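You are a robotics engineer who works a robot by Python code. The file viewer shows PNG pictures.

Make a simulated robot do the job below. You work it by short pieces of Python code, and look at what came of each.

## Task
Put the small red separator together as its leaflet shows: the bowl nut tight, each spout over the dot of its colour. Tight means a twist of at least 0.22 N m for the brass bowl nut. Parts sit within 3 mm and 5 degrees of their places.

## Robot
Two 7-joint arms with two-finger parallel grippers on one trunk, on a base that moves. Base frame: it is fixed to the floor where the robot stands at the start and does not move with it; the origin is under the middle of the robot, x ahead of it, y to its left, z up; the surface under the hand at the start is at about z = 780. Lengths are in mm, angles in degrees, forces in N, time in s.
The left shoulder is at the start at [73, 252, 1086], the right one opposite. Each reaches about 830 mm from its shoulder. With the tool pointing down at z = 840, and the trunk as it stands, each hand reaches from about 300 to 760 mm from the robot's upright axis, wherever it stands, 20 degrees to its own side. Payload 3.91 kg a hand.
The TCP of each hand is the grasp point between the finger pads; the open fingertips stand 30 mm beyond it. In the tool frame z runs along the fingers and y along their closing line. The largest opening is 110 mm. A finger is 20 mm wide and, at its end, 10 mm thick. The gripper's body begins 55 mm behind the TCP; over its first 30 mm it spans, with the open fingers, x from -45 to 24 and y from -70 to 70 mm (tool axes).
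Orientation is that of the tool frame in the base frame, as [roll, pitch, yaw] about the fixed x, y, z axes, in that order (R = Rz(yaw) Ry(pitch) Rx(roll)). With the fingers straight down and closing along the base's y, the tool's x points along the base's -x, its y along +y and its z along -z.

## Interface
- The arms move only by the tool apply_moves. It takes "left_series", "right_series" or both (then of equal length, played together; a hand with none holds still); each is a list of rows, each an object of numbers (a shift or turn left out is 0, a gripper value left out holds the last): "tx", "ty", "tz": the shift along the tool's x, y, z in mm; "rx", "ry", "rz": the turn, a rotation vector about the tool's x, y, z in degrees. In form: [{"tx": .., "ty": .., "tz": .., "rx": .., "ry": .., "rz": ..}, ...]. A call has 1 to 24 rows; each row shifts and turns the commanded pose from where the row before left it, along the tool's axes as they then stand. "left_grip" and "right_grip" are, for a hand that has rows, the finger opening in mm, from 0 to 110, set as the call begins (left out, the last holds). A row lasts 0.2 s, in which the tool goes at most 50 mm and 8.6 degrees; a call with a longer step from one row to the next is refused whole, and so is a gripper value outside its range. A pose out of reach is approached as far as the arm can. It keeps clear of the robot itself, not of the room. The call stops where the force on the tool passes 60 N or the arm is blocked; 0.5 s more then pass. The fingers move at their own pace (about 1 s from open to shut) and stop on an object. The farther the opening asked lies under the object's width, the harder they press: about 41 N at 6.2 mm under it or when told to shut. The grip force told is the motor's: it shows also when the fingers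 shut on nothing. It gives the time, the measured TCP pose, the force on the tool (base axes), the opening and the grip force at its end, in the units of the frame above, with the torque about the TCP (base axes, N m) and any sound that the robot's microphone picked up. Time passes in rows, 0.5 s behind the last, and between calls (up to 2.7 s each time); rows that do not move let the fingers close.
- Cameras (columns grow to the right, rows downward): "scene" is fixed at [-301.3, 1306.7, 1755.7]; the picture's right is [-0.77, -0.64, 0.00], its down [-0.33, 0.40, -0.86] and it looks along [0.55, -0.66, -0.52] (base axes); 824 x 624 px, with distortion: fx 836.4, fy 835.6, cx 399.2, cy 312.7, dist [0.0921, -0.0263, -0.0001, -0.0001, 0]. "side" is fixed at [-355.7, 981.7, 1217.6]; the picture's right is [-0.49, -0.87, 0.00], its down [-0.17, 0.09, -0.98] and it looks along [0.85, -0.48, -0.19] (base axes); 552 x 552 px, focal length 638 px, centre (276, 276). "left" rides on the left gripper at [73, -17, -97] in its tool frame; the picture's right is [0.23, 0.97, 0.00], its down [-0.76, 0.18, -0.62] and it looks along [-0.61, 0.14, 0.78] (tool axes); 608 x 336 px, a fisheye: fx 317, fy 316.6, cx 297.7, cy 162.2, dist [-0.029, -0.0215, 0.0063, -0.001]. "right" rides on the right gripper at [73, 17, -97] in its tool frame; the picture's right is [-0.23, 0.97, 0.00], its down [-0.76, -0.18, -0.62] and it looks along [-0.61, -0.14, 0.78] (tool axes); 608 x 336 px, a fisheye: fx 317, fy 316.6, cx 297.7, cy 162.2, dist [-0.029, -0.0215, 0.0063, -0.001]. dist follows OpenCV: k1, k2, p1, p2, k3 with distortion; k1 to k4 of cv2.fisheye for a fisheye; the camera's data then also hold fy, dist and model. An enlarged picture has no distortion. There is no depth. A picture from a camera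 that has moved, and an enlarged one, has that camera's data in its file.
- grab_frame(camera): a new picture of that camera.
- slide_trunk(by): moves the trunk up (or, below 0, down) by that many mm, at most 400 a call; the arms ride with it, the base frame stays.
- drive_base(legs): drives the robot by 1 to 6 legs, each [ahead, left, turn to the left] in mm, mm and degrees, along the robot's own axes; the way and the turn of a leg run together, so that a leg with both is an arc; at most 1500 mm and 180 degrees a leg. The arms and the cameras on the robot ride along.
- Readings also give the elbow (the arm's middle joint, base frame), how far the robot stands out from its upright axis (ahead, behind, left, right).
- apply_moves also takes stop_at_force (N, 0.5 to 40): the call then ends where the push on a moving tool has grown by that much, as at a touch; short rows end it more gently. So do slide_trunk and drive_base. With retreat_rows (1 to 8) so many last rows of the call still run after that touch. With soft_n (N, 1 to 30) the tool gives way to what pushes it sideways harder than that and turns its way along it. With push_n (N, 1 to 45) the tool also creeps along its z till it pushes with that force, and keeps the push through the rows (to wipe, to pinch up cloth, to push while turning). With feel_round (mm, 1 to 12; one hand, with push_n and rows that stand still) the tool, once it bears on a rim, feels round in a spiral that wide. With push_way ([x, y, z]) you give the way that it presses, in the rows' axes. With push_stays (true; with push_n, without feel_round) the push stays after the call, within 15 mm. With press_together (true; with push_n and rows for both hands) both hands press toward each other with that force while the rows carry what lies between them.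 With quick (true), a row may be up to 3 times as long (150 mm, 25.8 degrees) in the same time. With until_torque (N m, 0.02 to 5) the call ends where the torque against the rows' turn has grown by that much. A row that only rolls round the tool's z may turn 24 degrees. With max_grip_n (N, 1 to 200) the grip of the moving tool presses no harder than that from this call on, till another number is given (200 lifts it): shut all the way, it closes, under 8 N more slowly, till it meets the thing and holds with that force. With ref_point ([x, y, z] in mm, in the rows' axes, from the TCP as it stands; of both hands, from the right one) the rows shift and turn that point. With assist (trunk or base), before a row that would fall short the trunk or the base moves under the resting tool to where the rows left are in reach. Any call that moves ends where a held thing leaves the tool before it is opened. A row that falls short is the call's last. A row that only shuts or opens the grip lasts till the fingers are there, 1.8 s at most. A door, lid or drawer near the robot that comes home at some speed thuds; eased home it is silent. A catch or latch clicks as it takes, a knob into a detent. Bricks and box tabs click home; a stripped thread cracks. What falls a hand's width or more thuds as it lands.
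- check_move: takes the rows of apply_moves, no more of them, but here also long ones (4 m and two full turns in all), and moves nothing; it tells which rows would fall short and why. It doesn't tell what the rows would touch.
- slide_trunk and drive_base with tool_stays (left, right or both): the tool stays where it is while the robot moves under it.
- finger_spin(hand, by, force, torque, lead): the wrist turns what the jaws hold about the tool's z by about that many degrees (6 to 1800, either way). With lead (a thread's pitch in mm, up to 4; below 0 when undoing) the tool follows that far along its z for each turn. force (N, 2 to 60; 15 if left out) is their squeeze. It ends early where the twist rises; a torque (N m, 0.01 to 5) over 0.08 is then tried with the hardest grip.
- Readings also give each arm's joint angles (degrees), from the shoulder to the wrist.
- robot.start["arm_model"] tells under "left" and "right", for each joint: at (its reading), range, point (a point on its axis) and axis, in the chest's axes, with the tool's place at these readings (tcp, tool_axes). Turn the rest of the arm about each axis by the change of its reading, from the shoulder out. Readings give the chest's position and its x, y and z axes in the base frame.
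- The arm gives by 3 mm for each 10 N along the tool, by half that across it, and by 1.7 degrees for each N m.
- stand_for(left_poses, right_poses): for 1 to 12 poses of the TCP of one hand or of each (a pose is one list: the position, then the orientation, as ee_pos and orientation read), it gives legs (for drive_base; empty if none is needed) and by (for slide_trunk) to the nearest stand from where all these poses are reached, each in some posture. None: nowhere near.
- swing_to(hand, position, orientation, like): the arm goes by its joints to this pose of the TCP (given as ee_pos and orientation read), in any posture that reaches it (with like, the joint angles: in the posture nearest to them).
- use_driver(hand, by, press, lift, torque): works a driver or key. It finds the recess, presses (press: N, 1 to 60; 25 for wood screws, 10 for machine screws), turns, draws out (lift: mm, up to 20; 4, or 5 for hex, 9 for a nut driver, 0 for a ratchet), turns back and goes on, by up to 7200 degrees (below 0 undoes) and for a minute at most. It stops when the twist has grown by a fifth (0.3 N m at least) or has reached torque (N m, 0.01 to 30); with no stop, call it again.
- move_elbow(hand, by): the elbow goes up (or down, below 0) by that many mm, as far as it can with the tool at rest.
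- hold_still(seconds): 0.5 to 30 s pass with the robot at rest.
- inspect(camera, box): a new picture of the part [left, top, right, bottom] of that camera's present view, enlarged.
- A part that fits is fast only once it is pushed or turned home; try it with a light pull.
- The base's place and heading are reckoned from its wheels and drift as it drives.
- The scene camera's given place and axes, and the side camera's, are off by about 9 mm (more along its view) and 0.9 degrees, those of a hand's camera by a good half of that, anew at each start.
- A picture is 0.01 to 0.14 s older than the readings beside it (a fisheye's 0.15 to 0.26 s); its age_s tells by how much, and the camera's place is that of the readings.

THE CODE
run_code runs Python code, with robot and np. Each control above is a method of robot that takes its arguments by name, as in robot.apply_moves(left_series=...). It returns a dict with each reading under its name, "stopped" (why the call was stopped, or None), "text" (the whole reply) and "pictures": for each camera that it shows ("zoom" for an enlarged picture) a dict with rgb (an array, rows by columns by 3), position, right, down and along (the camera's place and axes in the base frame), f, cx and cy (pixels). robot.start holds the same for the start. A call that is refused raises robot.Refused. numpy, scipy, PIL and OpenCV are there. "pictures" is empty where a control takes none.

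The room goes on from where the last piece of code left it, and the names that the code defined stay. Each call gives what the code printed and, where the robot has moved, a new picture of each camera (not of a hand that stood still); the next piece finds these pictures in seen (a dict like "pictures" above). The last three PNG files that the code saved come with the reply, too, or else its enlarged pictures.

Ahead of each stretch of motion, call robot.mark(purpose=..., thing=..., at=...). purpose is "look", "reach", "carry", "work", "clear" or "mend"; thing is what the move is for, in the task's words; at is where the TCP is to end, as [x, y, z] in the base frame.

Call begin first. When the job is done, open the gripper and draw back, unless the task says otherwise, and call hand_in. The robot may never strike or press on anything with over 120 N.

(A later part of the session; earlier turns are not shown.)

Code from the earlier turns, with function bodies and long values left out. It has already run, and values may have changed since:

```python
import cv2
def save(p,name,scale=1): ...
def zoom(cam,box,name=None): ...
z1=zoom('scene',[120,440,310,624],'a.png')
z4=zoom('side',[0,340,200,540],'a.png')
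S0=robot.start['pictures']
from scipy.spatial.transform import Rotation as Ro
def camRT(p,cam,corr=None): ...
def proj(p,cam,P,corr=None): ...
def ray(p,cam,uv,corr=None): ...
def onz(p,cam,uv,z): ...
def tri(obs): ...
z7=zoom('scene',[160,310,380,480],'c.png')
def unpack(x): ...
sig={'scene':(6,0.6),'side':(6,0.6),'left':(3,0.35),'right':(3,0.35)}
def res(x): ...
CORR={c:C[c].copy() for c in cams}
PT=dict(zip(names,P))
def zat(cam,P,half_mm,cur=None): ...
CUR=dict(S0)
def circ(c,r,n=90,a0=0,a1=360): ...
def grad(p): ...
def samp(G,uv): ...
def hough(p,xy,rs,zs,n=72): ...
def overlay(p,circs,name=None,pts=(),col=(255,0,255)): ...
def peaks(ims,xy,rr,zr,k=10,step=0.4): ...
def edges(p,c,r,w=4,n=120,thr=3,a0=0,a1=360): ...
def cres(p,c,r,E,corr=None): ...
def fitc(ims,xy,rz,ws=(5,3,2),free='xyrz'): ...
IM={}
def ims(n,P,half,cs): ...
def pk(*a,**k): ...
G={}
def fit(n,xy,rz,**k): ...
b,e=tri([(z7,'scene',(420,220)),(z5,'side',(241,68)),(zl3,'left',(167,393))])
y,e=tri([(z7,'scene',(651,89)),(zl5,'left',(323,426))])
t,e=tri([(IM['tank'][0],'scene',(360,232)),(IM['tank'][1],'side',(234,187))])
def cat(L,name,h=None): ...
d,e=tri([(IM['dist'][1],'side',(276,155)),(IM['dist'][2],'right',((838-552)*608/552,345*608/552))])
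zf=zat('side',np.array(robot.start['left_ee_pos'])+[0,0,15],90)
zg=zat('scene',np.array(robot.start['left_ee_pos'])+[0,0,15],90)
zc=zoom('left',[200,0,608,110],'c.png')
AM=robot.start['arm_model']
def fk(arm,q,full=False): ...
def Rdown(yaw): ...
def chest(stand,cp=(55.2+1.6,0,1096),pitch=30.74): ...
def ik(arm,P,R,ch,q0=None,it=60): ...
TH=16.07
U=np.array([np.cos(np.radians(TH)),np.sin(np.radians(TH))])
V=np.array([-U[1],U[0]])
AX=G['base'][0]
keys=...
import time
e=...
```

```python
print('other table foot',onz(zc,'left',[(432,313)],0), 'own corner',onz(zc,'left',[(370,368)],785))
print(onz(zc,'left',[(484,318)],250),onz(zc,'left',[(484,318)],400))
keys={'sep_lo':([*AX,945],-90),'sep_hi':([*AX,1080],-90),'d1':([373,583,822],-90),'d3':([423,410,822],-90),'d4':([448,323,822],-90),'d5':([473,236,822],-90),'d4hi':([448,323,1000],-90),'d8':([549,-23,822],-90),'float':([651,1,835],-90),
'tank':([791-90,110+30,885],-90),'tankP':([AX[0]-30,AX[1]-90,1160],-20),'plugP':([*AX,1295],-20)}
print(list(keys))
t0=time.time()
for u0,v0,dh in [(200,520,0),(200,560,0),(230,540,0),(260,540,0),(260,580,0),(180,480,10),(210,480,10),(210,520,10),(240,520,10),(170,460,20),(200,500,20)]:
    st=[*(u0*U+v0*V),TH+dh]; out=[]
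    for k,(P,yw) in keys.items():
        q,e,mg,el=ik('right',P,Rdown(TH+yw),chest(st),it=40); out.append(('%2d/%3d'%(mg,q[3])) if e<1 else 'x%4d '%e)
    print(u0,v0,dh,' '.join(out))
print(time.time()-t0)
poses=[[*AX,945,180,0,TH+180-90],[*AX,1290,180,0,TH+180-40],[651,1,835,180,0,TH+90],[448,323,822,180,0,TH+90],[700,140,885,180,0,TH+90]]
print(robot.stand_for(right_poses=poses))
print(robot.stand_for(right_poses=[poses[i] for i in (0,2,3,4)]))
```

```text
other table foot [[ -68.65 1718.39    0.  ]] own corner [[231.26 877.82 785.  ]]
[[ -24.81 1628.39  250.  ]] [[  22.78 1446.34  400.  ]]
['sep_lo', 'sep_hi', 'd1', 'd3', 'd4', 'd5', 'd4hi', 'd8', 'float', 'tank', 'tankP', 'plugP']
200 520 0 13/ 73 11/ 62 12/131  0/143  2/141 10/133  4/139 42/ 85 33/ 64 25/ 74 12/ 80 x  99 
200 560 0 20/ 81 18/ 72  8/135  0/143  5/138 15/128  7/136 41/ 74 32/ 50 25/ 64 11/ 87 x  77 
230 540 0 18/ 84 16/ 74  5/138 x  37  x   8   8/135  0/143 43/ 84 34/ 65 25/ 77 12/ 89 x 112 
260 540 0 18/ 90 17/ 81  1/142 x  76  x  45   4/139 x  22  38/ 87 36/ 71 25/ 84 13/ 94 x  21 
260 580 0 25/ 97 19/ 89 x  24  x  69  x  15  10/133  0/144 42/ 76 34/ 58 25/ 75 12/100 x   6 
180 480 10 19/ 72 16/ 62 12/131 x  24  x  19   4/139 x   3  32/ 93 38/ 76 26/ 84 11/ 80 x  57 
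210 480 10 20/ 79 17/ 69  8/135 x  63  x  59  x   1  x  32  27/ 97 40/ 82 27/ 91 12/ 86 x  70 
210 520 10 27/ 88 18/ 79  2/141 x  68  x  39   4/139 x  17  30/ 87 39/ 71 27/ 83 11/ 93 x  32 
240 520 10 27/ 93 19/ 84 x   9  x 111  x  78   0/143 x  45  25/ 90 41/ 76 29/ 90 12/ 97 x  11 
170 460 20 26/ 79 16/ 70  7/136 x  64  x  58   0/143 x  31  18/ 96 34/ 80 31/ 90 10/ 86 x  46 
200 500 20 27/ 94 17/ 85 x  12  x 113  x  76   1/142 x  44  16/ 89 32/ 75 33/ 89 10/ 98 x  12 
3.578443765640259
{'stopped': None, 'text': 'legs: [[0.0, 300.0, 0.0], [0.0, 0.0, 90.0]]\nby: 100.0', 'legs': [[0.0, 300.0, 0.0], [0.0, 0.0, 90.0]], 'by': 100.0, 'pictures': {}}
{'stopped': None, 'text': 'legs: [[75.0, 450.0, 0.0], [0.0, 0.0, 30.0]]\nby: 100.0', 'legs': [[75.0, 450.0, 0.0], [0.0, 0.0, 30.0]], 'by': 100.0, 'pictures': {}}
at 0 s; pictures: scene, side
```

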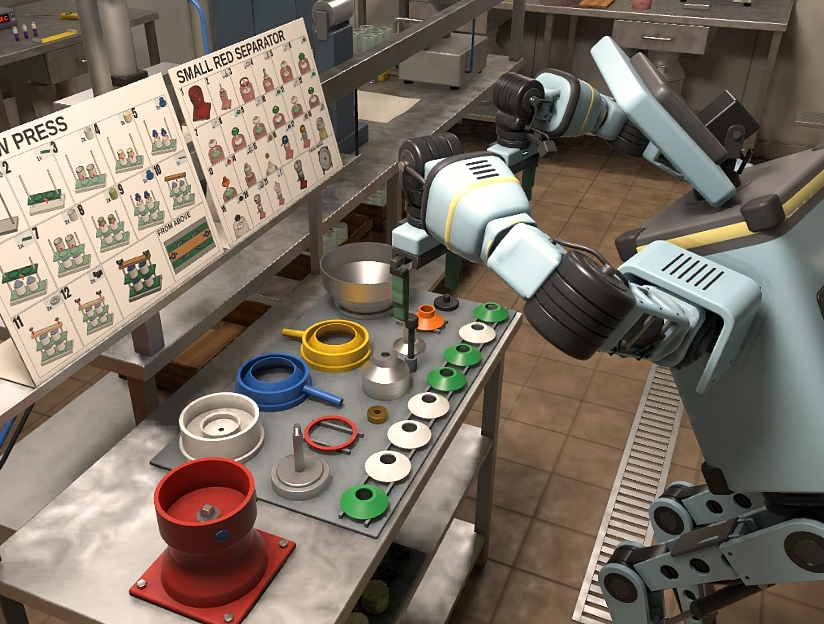

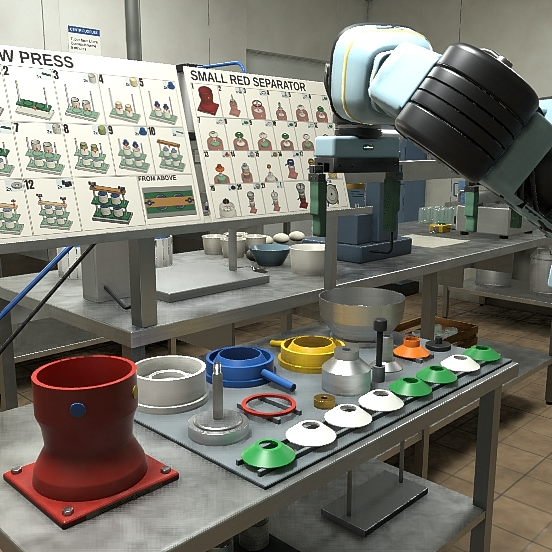

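```python
def oncyl(p,cam,uv,c,r):
    t,d=ray(p,cam,uv); d=d[0]; o=t[:2]-c; a=d[:2]@d[:2]; b=2*o@d[:2]; cc=o@o-r*r
    s=(-b-np.sqrt(b*b-4*a*cc))/(2*a); return t+s*d
def ang(P,c): return float(np.degrees(np.arctan2(P[1]-c[1],P[0]-c[0])))
for n,p,cam,uv in [('blue',z1,'scene',(434,329)),('blue',z4,'side',(213,192)),('yel',IM['sq'][1],'left',(1002-800,85)),('yel',z4,'side',(375,144))]:
    P=oncyl(p,cam,uv,AX,67.7); print(n,P,ang(P,AX))
Pb,e=tri([(z1,'scene',(434,329)),(z4,'side',(213,192))]); print(Pb,e,ang(Pb,AX),np.linalg.norm(Pb[:2]-AX))
Py,e=tri([(IM['sq'][1],'left',(202,85)),(z4,'side',(375,144))]); print(Py,e,ang(Py,AX),np.linalg.norm(Py[:2]-AX))
print('blue pipe',ang(PT['btip'],G['blue'][0]),np.linalg.norm(PT['btip'][:2]-G['blue'][0]))
P=onz(z7,'scene',(457,81),803.1)[0]; print('yellow pipe',P,ang(P,G['yellow'][0]),np.linalg.norm(P[:2]-G['yellow'][0]))
s=626/608
Q=onz(IM['sq'][0],'scene',np.array([(381,259),(472,290),(410,360),(320,331)])*s,905.1); print(Q,[ang(Q[(i+1)%4],Q[i]) for i in range(4)],Q.mean(0))
Q=onz(IM['sq'][0],'scene',np.array([(509,308),(417,403),(288,361)])*s,901.5); print(Q,np.linalg.norm(np.diff(Q,axis=0),axis=1))
print('plate',ang(PT['b2'],PT['b1']),ang(PT['b3'],PT['b2']))
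fit('dist',[605.2,183.8],[(8.6,857.3),(10.5,857.3),(16,805),(33,790.5)],ws=(8,5,3,2))
fit('plug',[554.5,244],[(7.5,818),(12,818)],ws=(10,6,3,2))
cat([overlay(IM['dist'][1],[([*G['dist'][0],z],r) for r,z in G['dist'][1]]),overlay(IM['dist'][2],[([*G['dist'][0],z],r) for r,z in G['dist'][1]])],'a.png')
cat([overlay(IM['plug'][i],[([*G['plug'][0],z],r) for r,z in list(G['plug'][1])+[(12,911),(12,889),(12,789.5)]]) for i in (0,1)],'b.png')
cat([overlay(IM['ring'][i],[([*G['ring'][0],z],r) for r,z in list(G['ring'][1])+[(46,797.8)]]) for i in (1,2)],'c.png')
```

```text
blue [394.63 836.54 911.75] 157.79671636173921
blue [394.55 836.34 912.17] 157.977031846778
yel [417.39 756.28 911.83] -126.13556558810389
yel [417.44 756.24 911.31] -126.08208161709835
[394.41 836.53 912.12] [np.float64(0.19168886790528736), np.float64(0.1916888679053725)] 157.87312567174482 67.89919097434374
[417.39 756.38 911.49] [np.float64(0.18663949003201466), np.float64(0.18663949003175298)] -126.18760291263092 67.61754838746307
blue pipe -164.08453432448715 142.7270950752518
yellow pipe [829.86 325.95 803.1 ] 13.385109138720946 126.56650715070512
[[463.09 807.78 905.1 ]
 [453.67 805.02 905.1 ]
 [451.   814.33 905.1 ]
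 [460.08 817.2  905.1 ]] [-163.6542028191169, 106.03548276555436, 17.564044214476066, -72.26076651019474] [456.96 811.08 905.1 ]
[[452.53 802.18 901.5 ]
 [449.47 815.28 901.5 ]
 [462.53 819.38 901.5 ]] [13.45 13.69]
plate 105.88520416195927 16.060829719204612
dist [608.37 182.24] [[10.5, 856.4], [11.6, 856.1], [18.0, 804.9], [33.9, 791.7]] 0.41
plug [554.   244.61] [[7.2, 819.8], [12.0, 819.8]] 0.33
at 0 s; pictures: a.png, b.png, c.png
```

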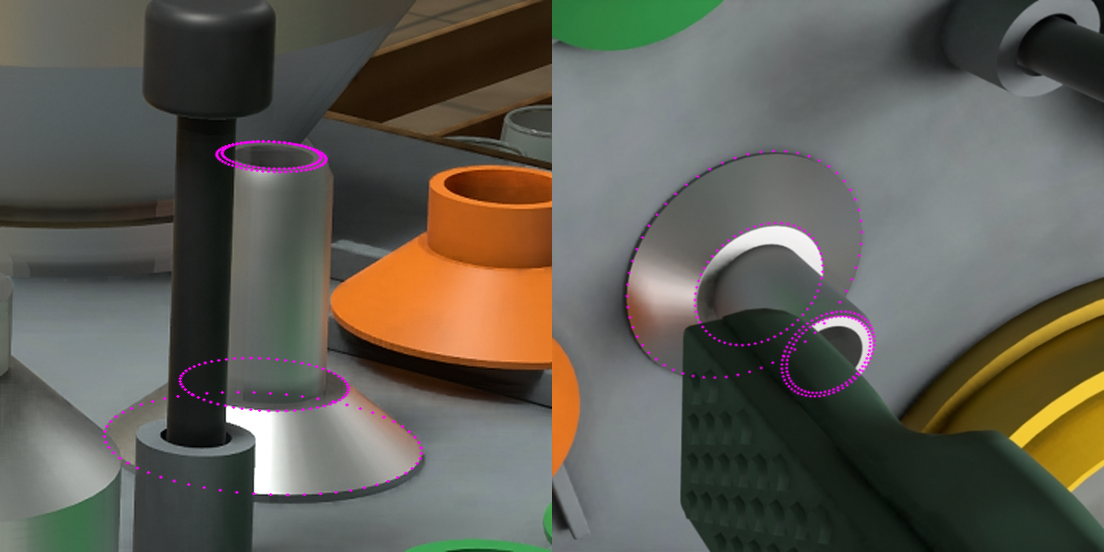

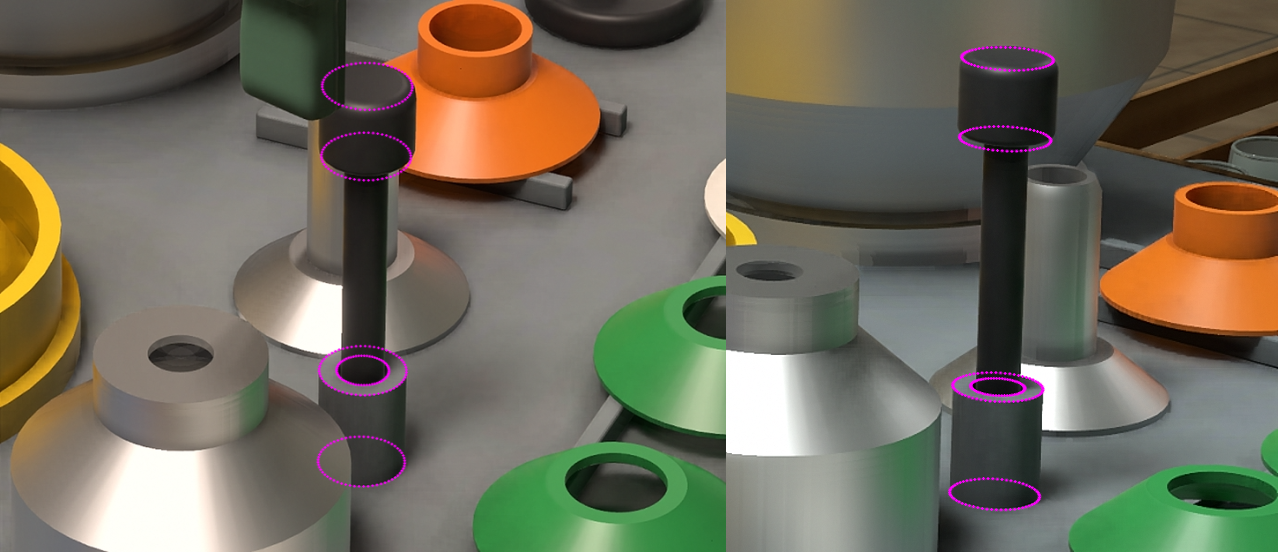

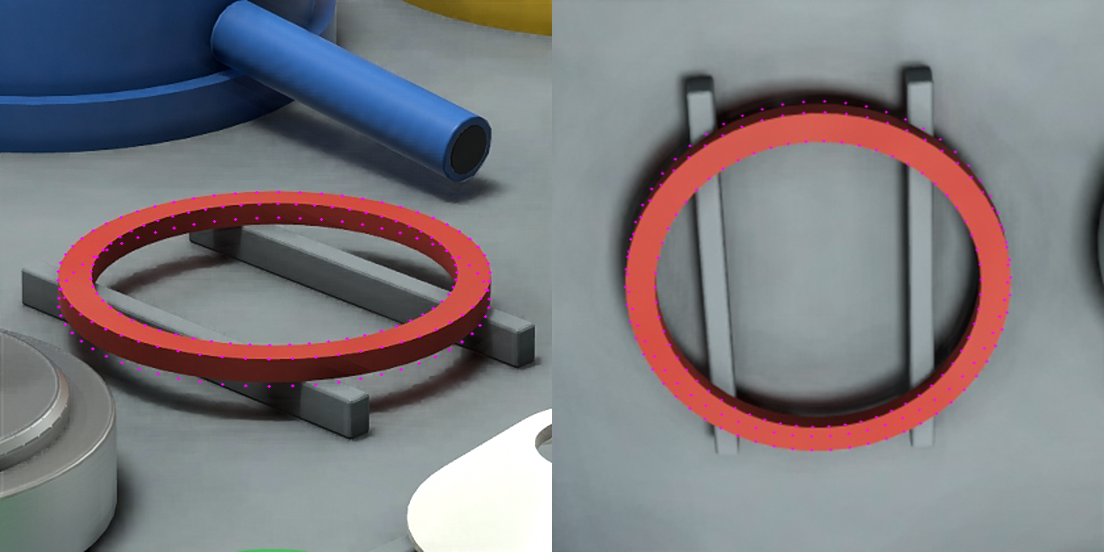

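```python
LOG=[]
ST=dict(robot.start)
def upd(r,show=True):
    global ST
    ST={**ST,**r}; LOG.append({k:v for k,v in r.items() if k!='pictures'})
    for c,p in r.get('pictures',{}).items():
        if c!='zoom': p['cam']=c; CUR[c]=p
    if show: 
        print('t',r.get('t'),'stopped',r.get('stopped'))
    return r
for c in S0: S0[c]['cam']=c
robot.mark(purpose='reach',thing='bowl base',at=[500,22,1200])
r=upd(robot.slide_trunk(by=100)); print(r['text'])
```

```text
t 1.8 stopped None
t: 1.8
left_ee_pos: [366.3, 451.1, 1232.4]
left_orientation: [-179.9, -0.1, -180.0]
left_wrist_force: [0.1, -0.7, 0.1]
left_moment: [-0.01, 0.05, 0.0]
left_grip_width: 110.2
left_grip_force: 0.0
left_joint angles: [21.0, 119.5, 17.6, 104.3, 123.4, -98.0, 21.3]
left_elbow: [76.0, 535.8, 1358.9]
right_ee_pos: [501.4, 22.6, 1198.8]
right_orientation: [-179.9, -0.1, -179.9]
right_wrist_force: [-0.5, 0.1, 0.4]
right_moment: [0.0, 0.0, 0.04]
right_grip_width: 110.1
right_grip_force: 0.0
right_joint angles: [124.7, 2.1, -74.5, 67.6, -82.4, 109.9, -111.2]
right_elbow: [368.3, -234.9, 1281.6]
trunk travel left (down, up): [-450.0, 64.0]
robot x, y, heading: [-1.5, -1.8, -0.3]
stands out: [550.0, 280.0, 615.0, 315.0]
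chest position: [29.1, -0.8, 1199.3]
chest axes: [[0.9357, -0.0001, -0.3528], [0.0001, 1.0, -0.0002], [0.3528, 0.0002, 0.9357]]
at 2 s; pictures: scene, right, left, side
```

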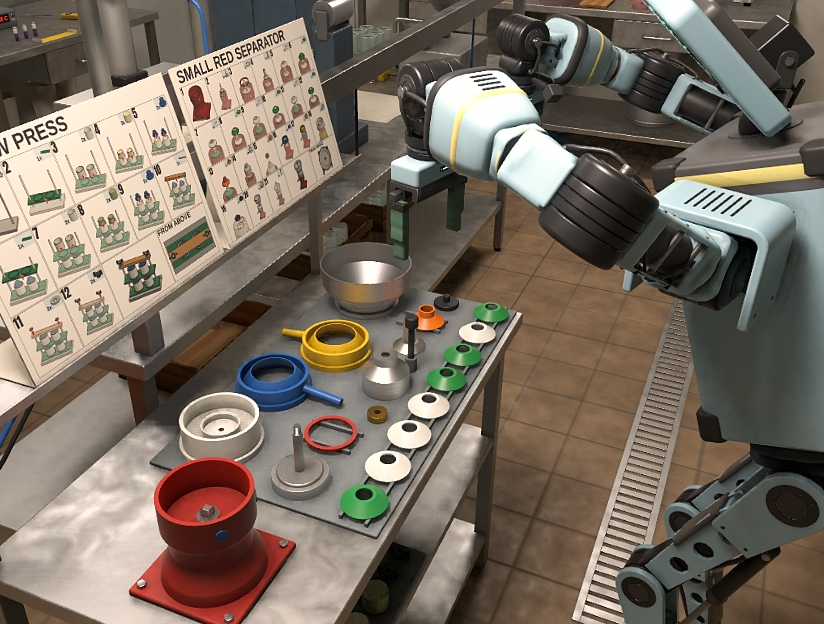

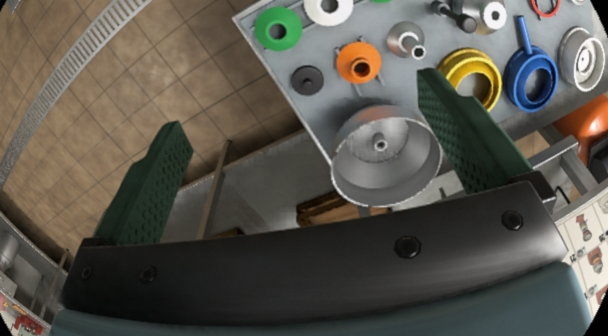

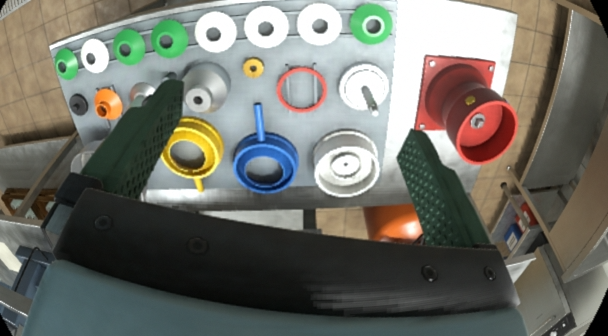

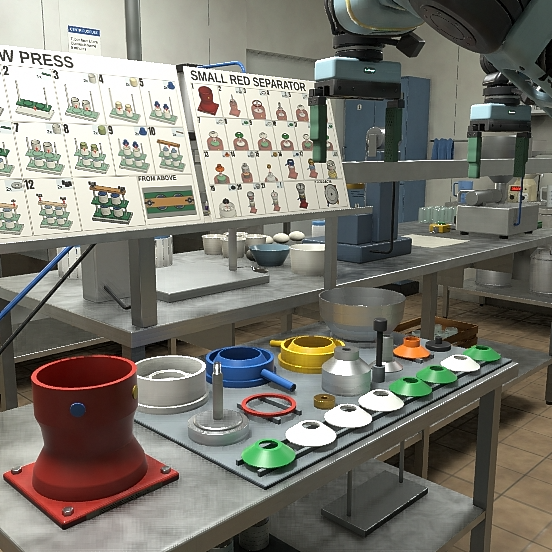

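```python
def sync():
    for c,p in seen.items():
        p['cam']=c; CUR[c]=p
sync()
def Rof(o): return Ro.from_euler('xyz',o,degrees=True).as_matrix()
def camtool(arm,p=None,st=None):
    st=st or ST; p=p or CUR[arm]; R=Rof(st[arm+'_orientation'])
    return R.T@(p['position']-np.array(st[arm+'_ee_pos'])), R.T@np.array([p['right'],p['down'],p['along']]).T
for a in ('left','right'):
    for p,st in ((S0[a],robot.start),(CUR[a],ST)):
        t_,R_=camtool(a,p,st); print(a,t_,np.round(R_.T,4).tolist())
IM1={}
cen={'base':[*AX,910],'bb':[*G['bb'][0],830],'ring':[*G['ring'][0],803],'nut':[*G['nut'][0],803],'hood':[*G['hood'][0],850],'blue':[*G['blue'][0],820],'yellow':[*G['yellow'][0],820],'chamber':[*G['chamber'][0],830],'tank':[*G['tank'][0],860],'dist':[*G['dist'][0],825],'orange':[*G['orange'][0],815],'float':[*G['float'][0],805],'plug':[*G['plug'][0],870]}
for i in range(1,9): cen['d%d'%i]=[*G['d%d'%i][0],808]
for n in ['base','bb','ring','nut','hood','blue','yellow','chamber']+['d%d'%i for i in range(1,6)]:
    IM1.setdefault(n,[]).append(zat('left',cen[n],100 if n in('base','blue','yellow','chamber') else 75))
for n in ['tank','dist','orange','float','d8','yellow','blue','chamber']:
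    IM1.setdefault(n,[]).append(zat('right',cen[n],125 if n=='tank' else 100 if n in('blue','yellow','chamber') else 75))
cat([IM1['ring'][0],IM1['bb'][0]],'a.png'); cat([IM1['yellow'][0],IM1['yellow'][1]],'b.png');cat([IM1['tank'][0],IM1['dist'][0]],'c.png')
CP=(30.6,1,1199.3); PI=20.66
keys={'sep_lo':([*AX,945],-90),'sep_hi':([*AX,1080],-90),'d1':([373,583,822],-90),'d3':([423,410,822],-90),'d4':([448,323,822],-90),'d4hi':([448,323,1000],-90),'d8':([549,-23,822],-90),'float':([651,1,835],-90),'blue':([711,462,845],-60),
'tank':([791-90,110+30,885],-90),'tankP':([AX[0]-30,AX[1]-90,1160],-20),'plugP':([*AX,1295],-20)}
print(list(keys))
for u0,v0,dh in [(200,520,0),(230,480,0),(230,520,0),(260,480,0),(260,520,0),(200,460,10),(230,460,10),(230,500,10),(260,460,10),(200,440,20),(230,460,20)]:
    st=[*(u0*U+v0*V),TH+dh]; out=[]
    for k,(P,yw) in keys.items():
        q,e,mg,el=ik('right',P,Rdown(TH+yw),chest(st,CP,PI),it=40); out.append(('%2d/%3d'%(mg,q[3])) if e<1 else 'x%4d '%e)
    print(u0,v0,dh,' '.join(out))
```

```text
left [ 73.06 -19.07 -99.03] [[0.2262, 0.9741, -0.0016], [-0.7625, 0.1761, -0.6225], [-0.6061, 0.142, 0.7827]]
left [ 74.37 -17.97 -98.94] [[0.227, 0.9738, -0.001], [-0.7614, 0.1768, -0.6237], [-0.6073, 0.1424, 0.7817]]
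right [ 71.67  17.56 -96.53] [[-0.2298, 0.9733, -0.0015], [-0.7616, -0.1808, -0.6223], [-0.606, -0.1419, 0.7827]]
right [ 72.64  17.25 -99.1 ] [[-0.2304, 0.9731, -0.0013], [-0.7617, -0.1812, -0.6221], [-0.6056, -0.1422, 0.783]]
['sep_lo', 'sep_hi', 'd1', 'd3', 'd4', 'd4hi', 'd8', 'float', 'blue', 'tank', 'tankP', 'plugP']
200 520 0 11/ 66 12/ 65 24/119 13/130 16/127  5/138 52/ 73 46/ 48 40/ 60 38/ 61 23/ 89 x  10 
230 480 0  5/ 63  5/ 62 25/118  9/134  9/134 x  14  50/ 87 50/ 69 40/ 71 39/ 78 21/ 87 x  70 
230 520 0 13/ 74 13/ 73 20/123  8/135 11/132 x   1  49/ 77 49/ 57 40/ 71 39/ 70 24/ 94  5/ 43
260 480 0  6/ 71  7/ 70 21/122  5/138  4/139 x  51  47/ 91 52/ 75 40/ 80 40/ 85 21/ 92 x  15 
260 520 0 14/ 81 14/ 80 15/128  4/139  6/137 x  37  47/ 81 51/ 64 40/ 80 40/ 78 25/100  8/ 53
200 460 10 14/ 64 14/ 63 24/119  7/136  7/136 x  32  41/ 91 51/ 73 40/ 75 42/ 83 23/ 88 x  11 
230 460 10 15/ 71 15/ 71 20/123  3/140  2/141 x  70  37/ 94 48/ 79 40/ 84 44/ 90 24/ 93  5/ 39
230 500 10 22/ 81 23/ 81 15/128  2/141  4/139 x  57  35/ 85 47/ 69 41/ 84 44/ 83 23/101  9/ 54
260 460 10 15/ 78 16/ 77 17/126 x   5  x  11  x 110  33/ 97 46/ 84 40/ 92 45/ 96 24/ 98  8/ 48
200 440 20 25/ 73 25/ 73 19/124  2/141  1/142 x  85  26/ 95 37/ 81 41/ 87 48/ 92 22/ 95  6/ 42
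230 460 20 29/ 84 27/ 83 13/130 x  20  x  16  x 121  22/ 94 33/ 81 42/ 95 43/ 95 23/103  9/ 58
at 2 s; pictures: a.png, b.png, c.png
```

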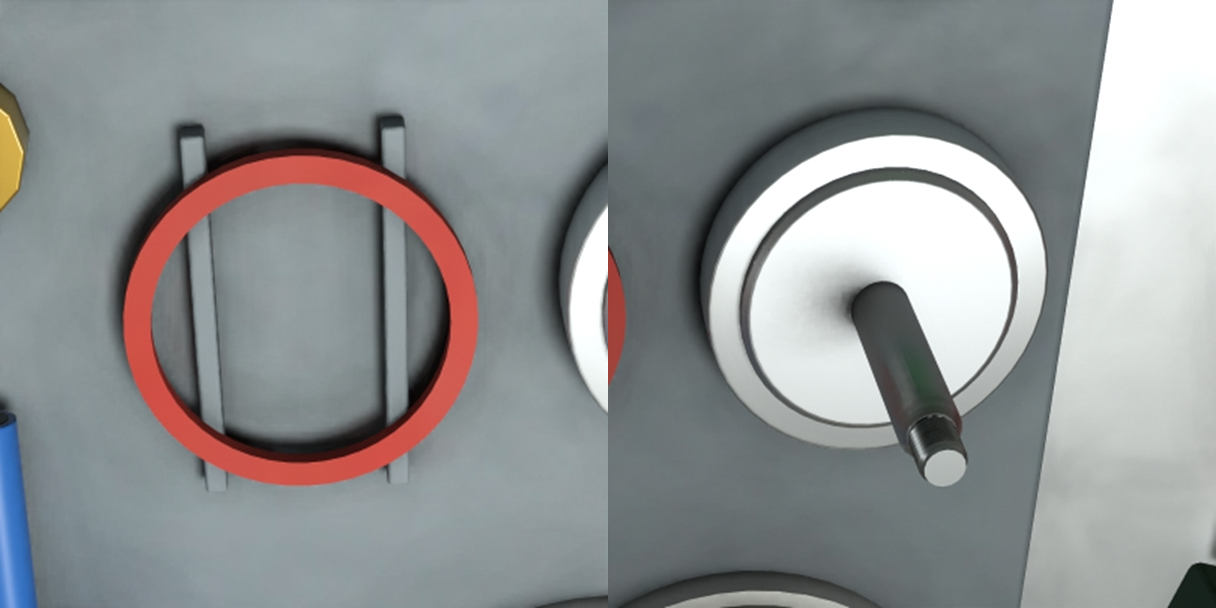

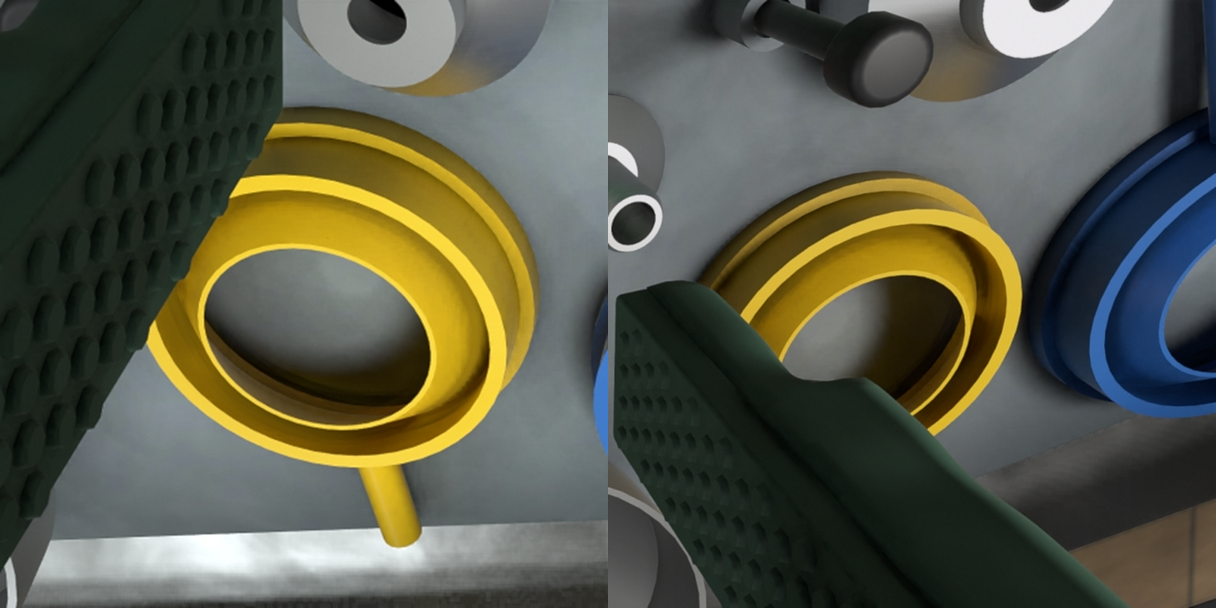

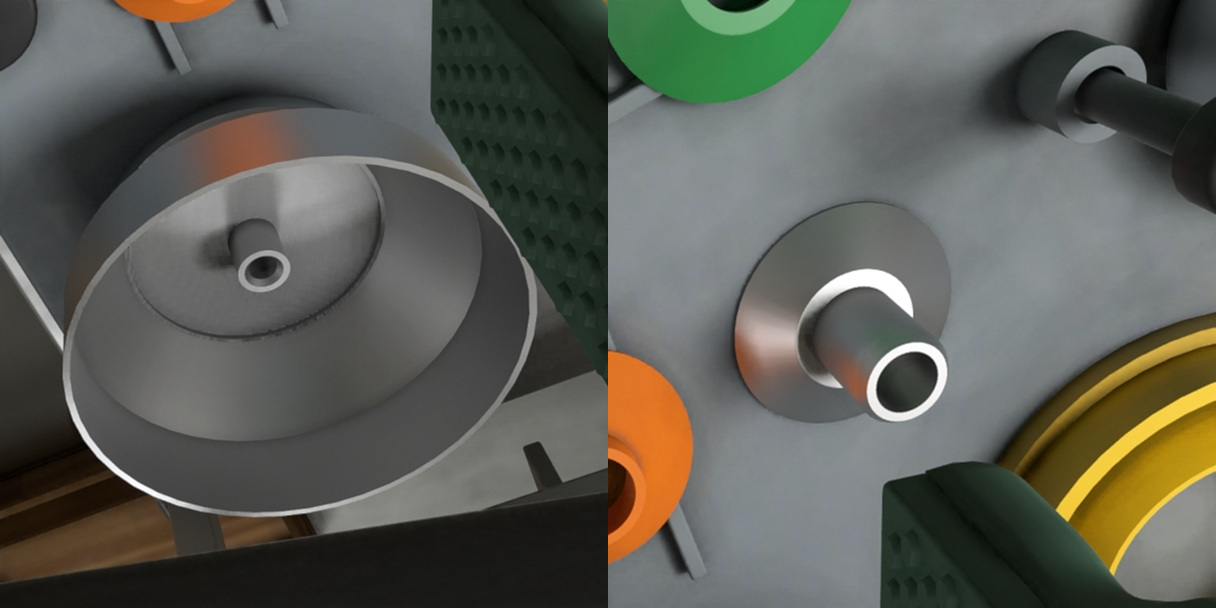

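```python
# joint adjustment: every view (camera at one pose) gets its own correction
for n in IM:
    for p in IM[n]: p['view']=p['cam']+('0' if p['cam'] in('left','right') else '')
for n in IM1:
    for p in IM1[n]: p['view']=p['cam']+'1'
MOD={n:[G[n][0].copy(),G[n][1].copy()] for n in G}
MOD['dist'][1]=np.array([(8.6,856.6),(11,856.6),(18,804.9),(33.9,791.5)])
MOD['ring'][1]=np.array([(38.8,803.3),(46.1,803.3)])
MOD['blue'][1]=np.array([(41.4,835),(39.6,835),(60,828.3),(66.1,828.4)]);MOD['yellow'][1]=MOD['blue'][1].copy()
MOD['tank'][1]=np.array([(99.3,893.8),(96.8,893.8),(12,830),(8.8,830)])
VC={'scene':CORR['scene'].copy(),'side':CORR['side'].copy(),'left0':CORR['left'].copy(),'left1':CORR['left'].copy(),'right0':CORR['right'].copy(),'right1':CORR['right'].copy()}
def vcorr(p,VC): return {p['cam']:VC[p['view']]}
def edges2(p,c,r,w,corr):
    global CORR
    old=CORR; CORR={**CORR,**corr}
    try: return edges(p,c,r,w,n=60,thr=5)
    finally: CORR=old
from scipy.sparse import lil_matrix
def adjust(w):
    global VC
    obs=[]
    for n in MOD:
        for p in IM.get(n,[])+IM1.get(n,[]):
            for i,(r,z) in enumerate(MOD[n][1]):
                if n=='tank' and i>1 and p['cam']!='right': continue
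                if n=='base' and i==2 and p['cam']=='side': continue
                E=edges2(p,[*MOD[n][0],z],r,w,vcorr(p,VC))
                if len(E)>12: obs.append((n,i,p,E))
    vn=list(VC); off={}; x0=[VC[v] for v in vn]; k=6*len(vn)
    for n in MOD: off[n]=k; x0.append(np.r_[MOD[n][0],MOD[n][1].ravel()]); k+=2+MOD[n][1].size
    x0=np.concatenate(x0); nv=6*len(vn)
    ds=['d%d'%i for i in range(1,9)]
    def f(x):
        V_={v:x[6*i:6*i+6] for i,v in enumerate(vn)}; out=[]
        for n,i,p,E in obs:
            o=off[n]; out.append(cres(p,np.r_[x[o:o+2],x[o+3+2*i]],x[o+2+2*i],E,vcorr(p,V_)))
        pr=[np.r_[V_[v][:3]/sig[v.rstrip('01')][0],V_[v][3:]/sig[v.rstrip('01')][1]]*0.5 for v in vn]
        D=np.array([x[off[n]+2:off[n]+8] for n in ds])
        return np.concatenate(out+pr+[(x[nv:]-x0[nv:])*0.02,((D-D.mean(0))*6).ravel()])
    m=len(f(x0)); Sp=lil_matrix((m,len(x0)),dtype=int); a=0
    for n,i,p,E in obs:
        o=off[n]; j=vn.index(p['view'])*6
        for c in [o,o+1,o+2+2*i,o+3+2*i,*range(j,j+6)]: Sp[a:a+len(E),c]=1
        a+=len(E)
    for c in range(len(x0)): Sp[a+c,c]=1
    a+=len(x0)
    for ii,n in enumerate(ds):
        for c in range(6):
            for n2 in ds: Sp[a+ii*6+c,off[n2]+2+c]=1
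    from scipy.optimize._numdiff import approx_derivative,group_columns
    Sp=Sp.tocsr(); gr=group_columns(Sp); x=x0.copy(); ne=sum(len(o[3]) for o in obs)
    for it in range(8):
        r=f(x); J=approx_derivative(f,x,method='2-point',abs_step=1e-4,sparsity=(Sp,gr),f0=r).toarray()
        s=max(0.6,w/3) if it<4 else 0.6
        wt=np.ones(m); wt[:ne]=1/(1+(r[:ne]/s)**2)
        x=x-np.linalg.solve(J.T@(J*wt[:,None]),J.T@(wt*r))
    VC={v:x[6*i:6*i+6] for i,v in enumerate(vn)}
    for n in MOD: o=off[n]; MOD[n]=[x[o:o+2],x[o+2:o+2+MOD[n][1].size].reshape(-1,2)]
    print('median res',np.median(np.abs(f(x)[:ne])),ne)
t0=time.time()
for w in (6,3,2): adjust(w)
print(time.time()-t0)
for v in VC: print(v,VC[v])
for n in MOD: print(n,MOD[n][0],MOD[n][1].round(1).tolist())
for a in('left','right'): print(a,S0[a]['position'],CUR[a]['position'])
```

```text
median res 0.24624004925870752 12590
median res 0.23132908398738875 13092
median res 0.24310224184583232 12954
31.992520570755005
scene [-8.65 14.17 15.51 -0.03  0.13 -0.46]
side [-1.3  -0.85 -7.11  0.02 -0.21 -0.12]
left0 [ 2.04  0.6  -3.77  0.43  0.05 -0.26]
left1 [ 1.12 -0.3  -5.43  0.46  0.16 -0.14]
right0 [-0.54  1.2   2.37 -0.46 -0.2   0.03]
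right1 [-1.46  1.26  3.18 -0.39 -0.19  0.01]
base [457.59 813.5 ] [[66.3, 936.0], [60.2, 936.0], [15.9, 891.6]]
bb [492.58 609.08] [[46.5, 807.7], [36.0, 813.0], [5.0, 903.8]]
ring [529.56 499.42] [[39.1, 802.2], [46.2, 802.2]]
d1 [373.89 585.22] [[13.8, 813.9], [38.2, 798.8], [19.1, 813.9]]
d2 [399.03 498.29] [[13.8, 813.9], [38.2, 798.9], [19.1, 813.9]]
d3 [424.17 411.33] [[13.8, 813.9], [38.2, 798.8], [19.1, 813.9]]
d4 [449.32 324.43] [[13.8, 813.9], [38.2, 798.8], [19.1, 813.9]]
d5 [474.43 237.46] [[13.8, 813.9], [38.2, 798.8], [19.1, 813.9]]
d6 [499.6 150.5] [[13.8, 813.9], [38.2, 798.8], [19.1, 813.9]]
d7 [524.74  63.61] [[13.8, 813.9], [38.2, 798.9], [19.1, 813.9]]
d8 [549.84 -23.3 ] [[13.8, 813.9], [38.2, 798.8], [19.1, 813.9]]
nut [505.08 403.26] [[6.4, 802.2], [18.4, 802.3]]
hood [556.42 321.34] [[8.7, 862.6], [23.1, 862.6], [45.2, 828.4]]
orange [636.61  93.33] [[13.8, 828.0], [17.1, 828.0], [38.2, 798.8]]
float [652.72   1.16] [[7.1, 814.9], [27.7, 798.8]]
chamber [665.24 627.63] [[66.3, 846.5], [60.2, 846.5], [33.2, 830.4], [4.9, 816.6]]
blue [712.73 463.39] [[41.1, 833.5], [40.1, 832.4], [60.2, 826.3], [66.3, 826.3]]
yellow [708.89 297.64] [[40.1, 832.4], [40.1, 832.4], [60.2, 826.4], [66.3, 826.4]]
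tank [792.01 109.58] [[98.1, 892.3], [98.0, 892.3], [12.0, 830.9], [8.9, 830.9]]
dist [610.68 182.69] [[8.7, 854.5], [11.3, 854.5], [18.1, 803.3], [34.1, 790.2]]
plug [555.92 245.35] [[7.2, 818.4], [12.1, 818.3]]
left [ 290.9  432.  1232.6] [ 292.1  433.3 1331.5]
right [ 428.6   39.2 1197.2] [ 428.9   39.9 1298. ]
at 2 s; pictures: none, as the robot has not moved
```

```python
# rescale the whole solution (cameras and parts) about a point among the hand cameras and the mat
sp=np.linalg.norm(MOD['d1'][0]-MOD['d8'][0])/7; k=90.0/sp; print(sp,k)
O=np.array([400,250,1000.])
rep={'scene':S0['scene'],'side':S0['side'],'left0':S0['left'],'right0':S0['right'],'left1':CUR['left'],'right1':CUR['right']}
for v,p in rep.items():
    c=v.rstrip('01'); R0,t0_=camRT(p,c,{c:np.zeros(6)}); R,t=camRT(p,c,{c:VC[v]})
    VC[v]=np.r_[R0.T@(O+k*(t-O)-t0_),VC[v][3:]]; print(v,VC[v])
for n in MOD:
    MOD[n][0]=O[:2]+k*(MOD[n][0]-O[:2]); MOD[n][1]=np.c_[MOD[n][1][:,0]*k,O[2]+k*(MOD[n][1][:,1]-O[2])]
    print(n,MOD[n][0],MOD[n][1].round(1).tolist())
CORR['scene']=VC['scene'];CORR['side']=VC['side'];CORR['left']=(VC['left0']+VC['left1'])/2;CORR['right']=(VC['right0']+VC['right1'])/2
AX=MOD['base'][0].copy(); TH=ang(MOD['d1'][0],MOD['d8'][0])-90; print(TH)
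U=np.array([np.cos(np.radians(TH)),np.sin(np.radians(TH))]); V=np.array([-U[1],U[0]])
goal=220*U+515*V; hd=TH+1; dth=hd+0.3
ch=Ro.from_euler('z',-(-0.3+dth/2),degrees=True).as_matrix()[:2,:2]@(goal-[-1.5,-1.8])/np.sinc(dth/360)
print(goal,ch,dth)
robot.mark(purpose='reach',thing='bowl base',at=[540,720,1200])
r=upd(robot.drive_base(legs=[[float(ch[0]),float(ch[1]),float(dth)]])); print(r['text'])
```

```text
90.4922660453503 0.9945601313033359
scene [-7.86 14.08 23.42 -0.03  0.13 -0.46]
side [ 0.15 -0.75 -1.41  0.02 -0.21 -0.12]
left0 [ 0.93  0.09 -2.55  0.43  0.05 -0.26]
right0 [ 0.55  0.21  2.94 -0.46 -0.2   0.03]
left1 [ 0.01 -1.15 -3.78  0.46  0.16 -0.14]
right1 [-0.37 -0.07  4.17 -0.39 -0.19  0.01]
base [457.28 810.44] [[66.0, 936.4], [59.9, 936.4], [15.9, 892.1]]
bb [492.08 607.13] [[46.3, 808.8], [35.8, 814.0], [4.9, 904.3]]
ring [528.85 498.06] [[38.9, 803.3], [46.0, 803.3]]
d1 [374.03 583.39] [[13.7, 814.9], [38.0, 799.9], [19.0, 814.9]]
d2 [399.03 496.94] [[13.7, 814.9], [38.0, 799.9], [19.0, 815.0]]
d3 [424.04 410.45] [[13.7, 814.9], [38.0, 799.9], [19.0, 814.9]]
d4 [449.05 324.02] [[13.7, 814.9], [38.0, 799.9], [19.0, 814.9]]
d5 [474.03 237.53] [[13.7, 814.9], [38.0, 799.9], [19.0, 814.9]]
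d6 [499.06 151.04] [[13.7, 814.9], [38.0, 799.9], [19.0, 814.9]]
d7 [524.06  64.63] [[13.7, 814.9], [38.0, 800.0], [19.0, 815.0]]
d8 [549.03 -21.81] [[13.7, 814.9], [38.0, 799.9], [19.0, 814.9]]
nut [504.5  402.43] [[6.4, 803.2], [18.3, 803.4]]
hood [555.57 320.95] [[8.6, 863.3], [23.0, 863.3], [44.9, 829.4]]
orange [635.33  94.19] [[13.7, 828.9], [17.0, 828.9], [38.0, 799.9]]
float [651.35   2.52] [[7.1, 815.9], [27.5, 799.9]]
chamber [663.79 625.57] [[66.0, 847.3], [59.8, 847.3], [33.0, 831.3], [4.8, 817.6]]
blue [711.03 462.23] [[40.9, 834.4], [39.9, 833.3], [59.9, 827.3], [65.9, 827.3]]
yellow [707.21 297.38] [[39.9, 833.3], [39.9, 833.3], [59.9, 827.3], [66.0, 827.4]]
tank [789.87 110.34] [[97.5, 892.9], [97.5, 892.8], [12.0, 831.8], [8.8, 831.8]]
dist [609.53 183.06] [[8.6, 855.3], [11.2, 855.3], [18.0, 804.4], [33.9, 791.3]]
plug [555.07 245.38] [[7.1, 819.4], [12.0, 819.3]]
16.127498085597622
[ 68.29 555.84] [151.21 543.52] 17.427498085597623
t 7.1 stopped None
t: 7.1
left_ee_pos: [279.5, 1093.4, 1233.6]
left_orientation: [-180.0, 0.0, -162.8]
left_wrist_force: [-0.5, -0.1, 0.2]
left_moment: [0.0, 0.0, -0.03]
left_grip_width: 110.2
left_grip_force: 0.0
left_joint angles: [21.0, 119.6, 17.6, 104.3, 123.4, -98.0, 21.3]
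left_elbow: [-24.9, 1088.2, 1364.2]
right_ee_pos: [534.2, 725.3, 1200.4]
right_orientation: [179.9, 0.1, -162.9]
right_wrist_force: [0.5, 0.6, -0.6]
right_moment: [0.0, 0.03, -0.01]
right_grip_width: 110.1
right_grip_force: 0.1
right_joint angles: [124.8, 2.0, -74.5, 67.5, -82.4, 109.9, -111.2]
right_elbow: [484.6, 441.4, 1280.9]
trunk travel left (down, up): [-450.0, 64.0]
robot x, y, heading: [65.9, 557.1, 17.4]
stands out: [548.0, 280.0, 614.0, 315.0]
chest position: [91.2, 563.5, 1199.7]
chest axes: [[0.894, 0.277, -0.3521], [-0.2959, 0.9552, 0.0002], [0.3364, 0.104, 0.936]]
at 7 s; pictures: scene, right, left, side
```

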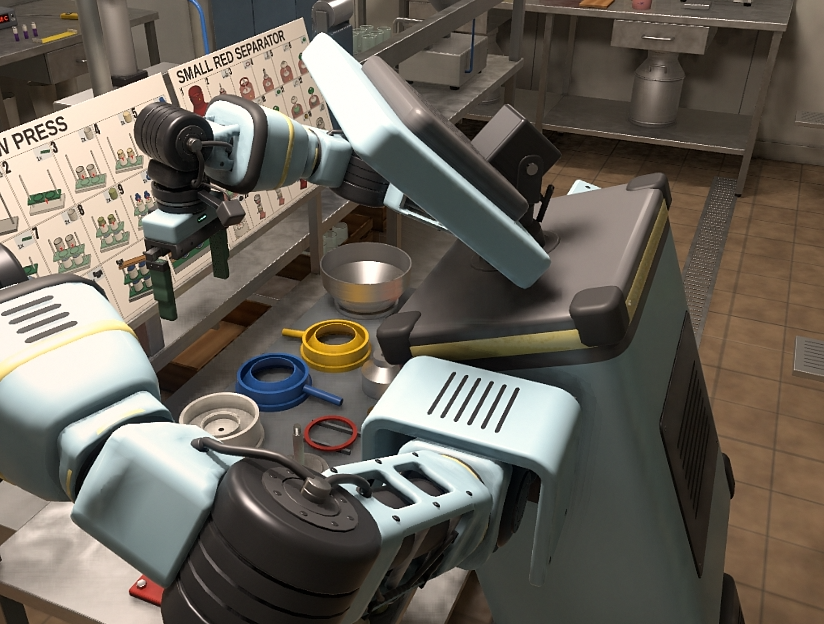

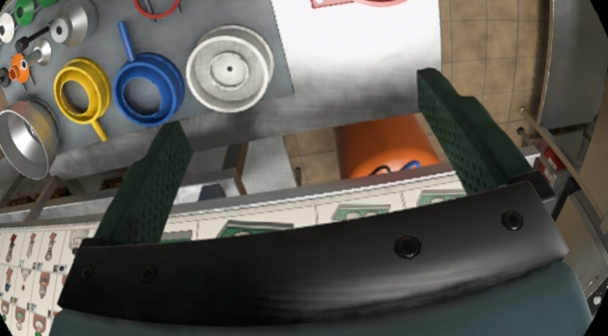

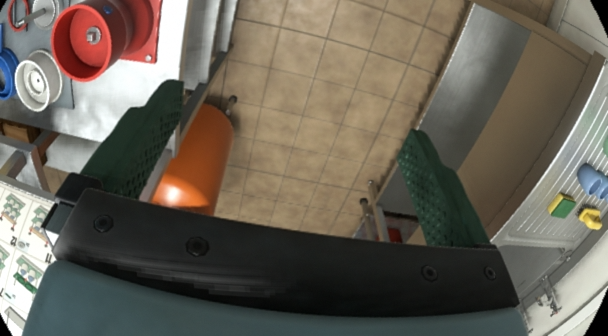

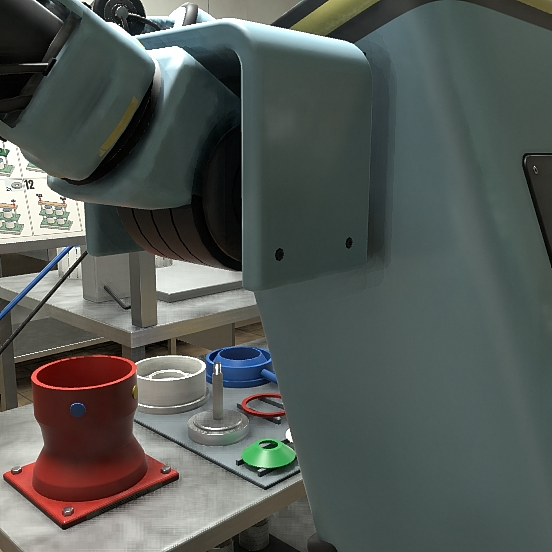

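```python
sync()
def T4(R,t): T=np.eye(4); T[:3,:3]=R; T[:3,3]=t; return T
def X6(c): return T4(Ro.from_rotvec(np.radians(c[3:])).as_matrix(),c[:3])
def to6(T): return np.r_[T[:3,3],np.degrees(Ro.from_matrix(T[:3,:3]).as_rotvec())]
inv=np.linalg.inv
def givenT(p): return T4(*camRT(p,'x',{'x':np.zeros(6)}))
def eeT(arm,st=None): st=st or ST; return T4(Rof(st[arm+'_orientation']),st[arm+'_ee_pos'])
def setpose(p,T):
    """put a picture at the true camera pose T (world); it then needs no correction"""
    q=dict(p); q['position']=T[:3,3].copy(); q['right'],q['down'],q['along']=T[:3,0].copy(),T[:3,1].copy(),T[:3,2].copy(); q['cam']='w'; return q
CORR['w']=np.zeros(6)
TWB=np.eye(4)
NOM={}
for a in('left','right'):
    L=[inv(eeT(a,robot.start))@givenT(S0[a]),inv(eeT(a,LOG[0]))@givenT(rep[a+'1']),inv(eeT(a))@givenT(CUR[a])]
    print(a,[l[:3,3] for l in L])
    NOM[a]=T4(Ro.from_matrix([l[:3,:3] for l in L]).mean().as_matrix(),[73,17.1 if a=='right' else -17.1,-97.3])
CAL=[] # (arm, true camera pose, given camera pose, ee reading, stand)
for a in('left','right'):
    CAL.append((a,givenT(S0[a])@X6(VC[a+'0']),givenT(S0[a]),eeT(a,robot.start),0))
    CAL.append((a,givenT(rep[a+'1'])@X6(VC[a+'1']),givenT(rep[a+'1']),eeT(a,LOG[0]),0))
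def zw(cam,T,P,half):
    p=setpose(CUR[cam],T); uv=proj(p,'w',P)[0]; H,W=p['rgb'].shape[:2]
    h=max(half*p['f']/np.linalg.norm(np.array(P)-T[:3,3]),20)
    if not(-h/2<uv[0]<W+h/2 and -h/2<uv[1]<H+h/2): return None
    box=[max(0,uv[0]-h),max(0,uv[1]-h),min(W,uv[0]+h),min(H,uv[1]+h)]
    return setpose(zoom(cam,[int(round(b)) for b in box]),T)
def fitpose(pairs,T,ws,sp=5,sr=0.3,T0=None):
    """pairs: (picture, [(centre, r)]); returns camera pose"""
    T0=T if T0 is None else T0
    for w in ws:
        obs=[]
        for p,cs in pairs:
            q=setpose(p,T); grad(q); p['g']=q['g']
            for c,r in cs:
                E=edges(q,c,r,w,n=72,thr=4)
                if len(E)>10: obs.append((q,np.array(c,float),r,E))
        def f(x):
            d=to6(inv(T0)@T@X6(x))
            return np.concatenate([cres(q,c,r,E,{'w':x}) for q,c,r,E in obs]+[d[:3]/sp,d[3:]/sr])
        x=np.zeros(6)
        for it in range(8):
            r_=f(x); J=np.stack([(f(x+1e-4*e)-r_)/1e-4 for e in np.eye(6)],1)
            s=max(0.6,w/3) if it<4 else max(0.6,w/6)
            wt=0.15/(1+(r_/s)**2); wt[-6:]=1
            x=x-np.linalg.solve(J.T@(J*wt[:,None]),J.T@(wt*r_))
        T=T@X6(x)
    r_=f(x)[:-6]
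    return T,float(np.median(np.abs(r_))),int((np.abs(r_)<1).sum())
def cs_of(n,idx=None):
    xy,rz=MOD[n]; return [([*xy,z],r) for i,(r,z) in enumerate(rz) if idx is None or i in idx]
MOD['tank'][1]=np.array([(99,893),(96.4,893),(12,831.8),(8.8,831.8)]); MOD['blue'][1]=np.array([(39.9,833.3),(59.9,827.3),(66,827.3)]);MOD['yellow'][1]=MOD['blue'][1].copy()
def locate(arm,names,T=None,coarse=False,sp=3,sr=0.15,name=None,ws=(6,3,2)):
    T=TWB@givenT(CUR[arm])@X6(CORR[arm]) if T is None else T; T0=T
    if coarse:
        T,e,n=fitpose([(dict(CUR[arm]),sum([cs_of(n) for n in names],[]))],T,(5,4,3,2),sp=10,sr=0.4)
    pairs=[]
    for n in names:
        cs=cs_of(n); z=zw(arm,T,np.mean([c for c,r in cs],0),max(r for c,r in cs)*1.25+12)
        if z is not None: pairs.append((z,cs))
    T,e,n=fitpose(pairs,T,ws,sp,sr,T0)
    print('locate',arm,'res %.2f n %d'%(e,n),'shift(world)',T[:3,3]-T0[:3,3],'rot',to6(inv(T0)@T)[3:])
    if name: cat([overlay(setpose(p,T),cs) for p,cs in pairs[:3]],name,h=500)
    return T
TL=locate('left',['base','chamber','bb','ring'],coarse=True,sp=10,sr=0.4,name='a.png')
TR=locate('right',['chamber','blue','yellow','hood','tank','orange','ring'],coarse=True,sp=10,sr=0.4,name='b.png')
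for a,T in(('left',TL),('right',TR)): print(to6(T@inv(X6(CORR[a]))@inv(givenT(CUR[a]))))
```

```text
left [array([ 73.06, -19.07, -99.03]), array([ 74.37, -17.97, -98.94]), array([ 73.3 , -16.98, -99.1 ])]
right [array([ 71.67,  17.56, -96.53]), array([ 72.64,  17.25, -99.1 ]), array([ 70.98,  17.14, -98.39])]
locate left res 0.25 n 784 shift(world) [1.61 2.47 0.12] rot [-0.03  0.03 -0.07]
locate right res 0.24 n 1303 shift(world) [ 3.21  3.57 -0.18] rot [ 0.15 -0.03 -0.06]
[ 3.99  2.17 -0.02 -0.   -0.04  0.08]
[ 0.15  1.71  1.96 -0.07  0.15  0.03]
at 7 s; pictures: a.png, b.png
```

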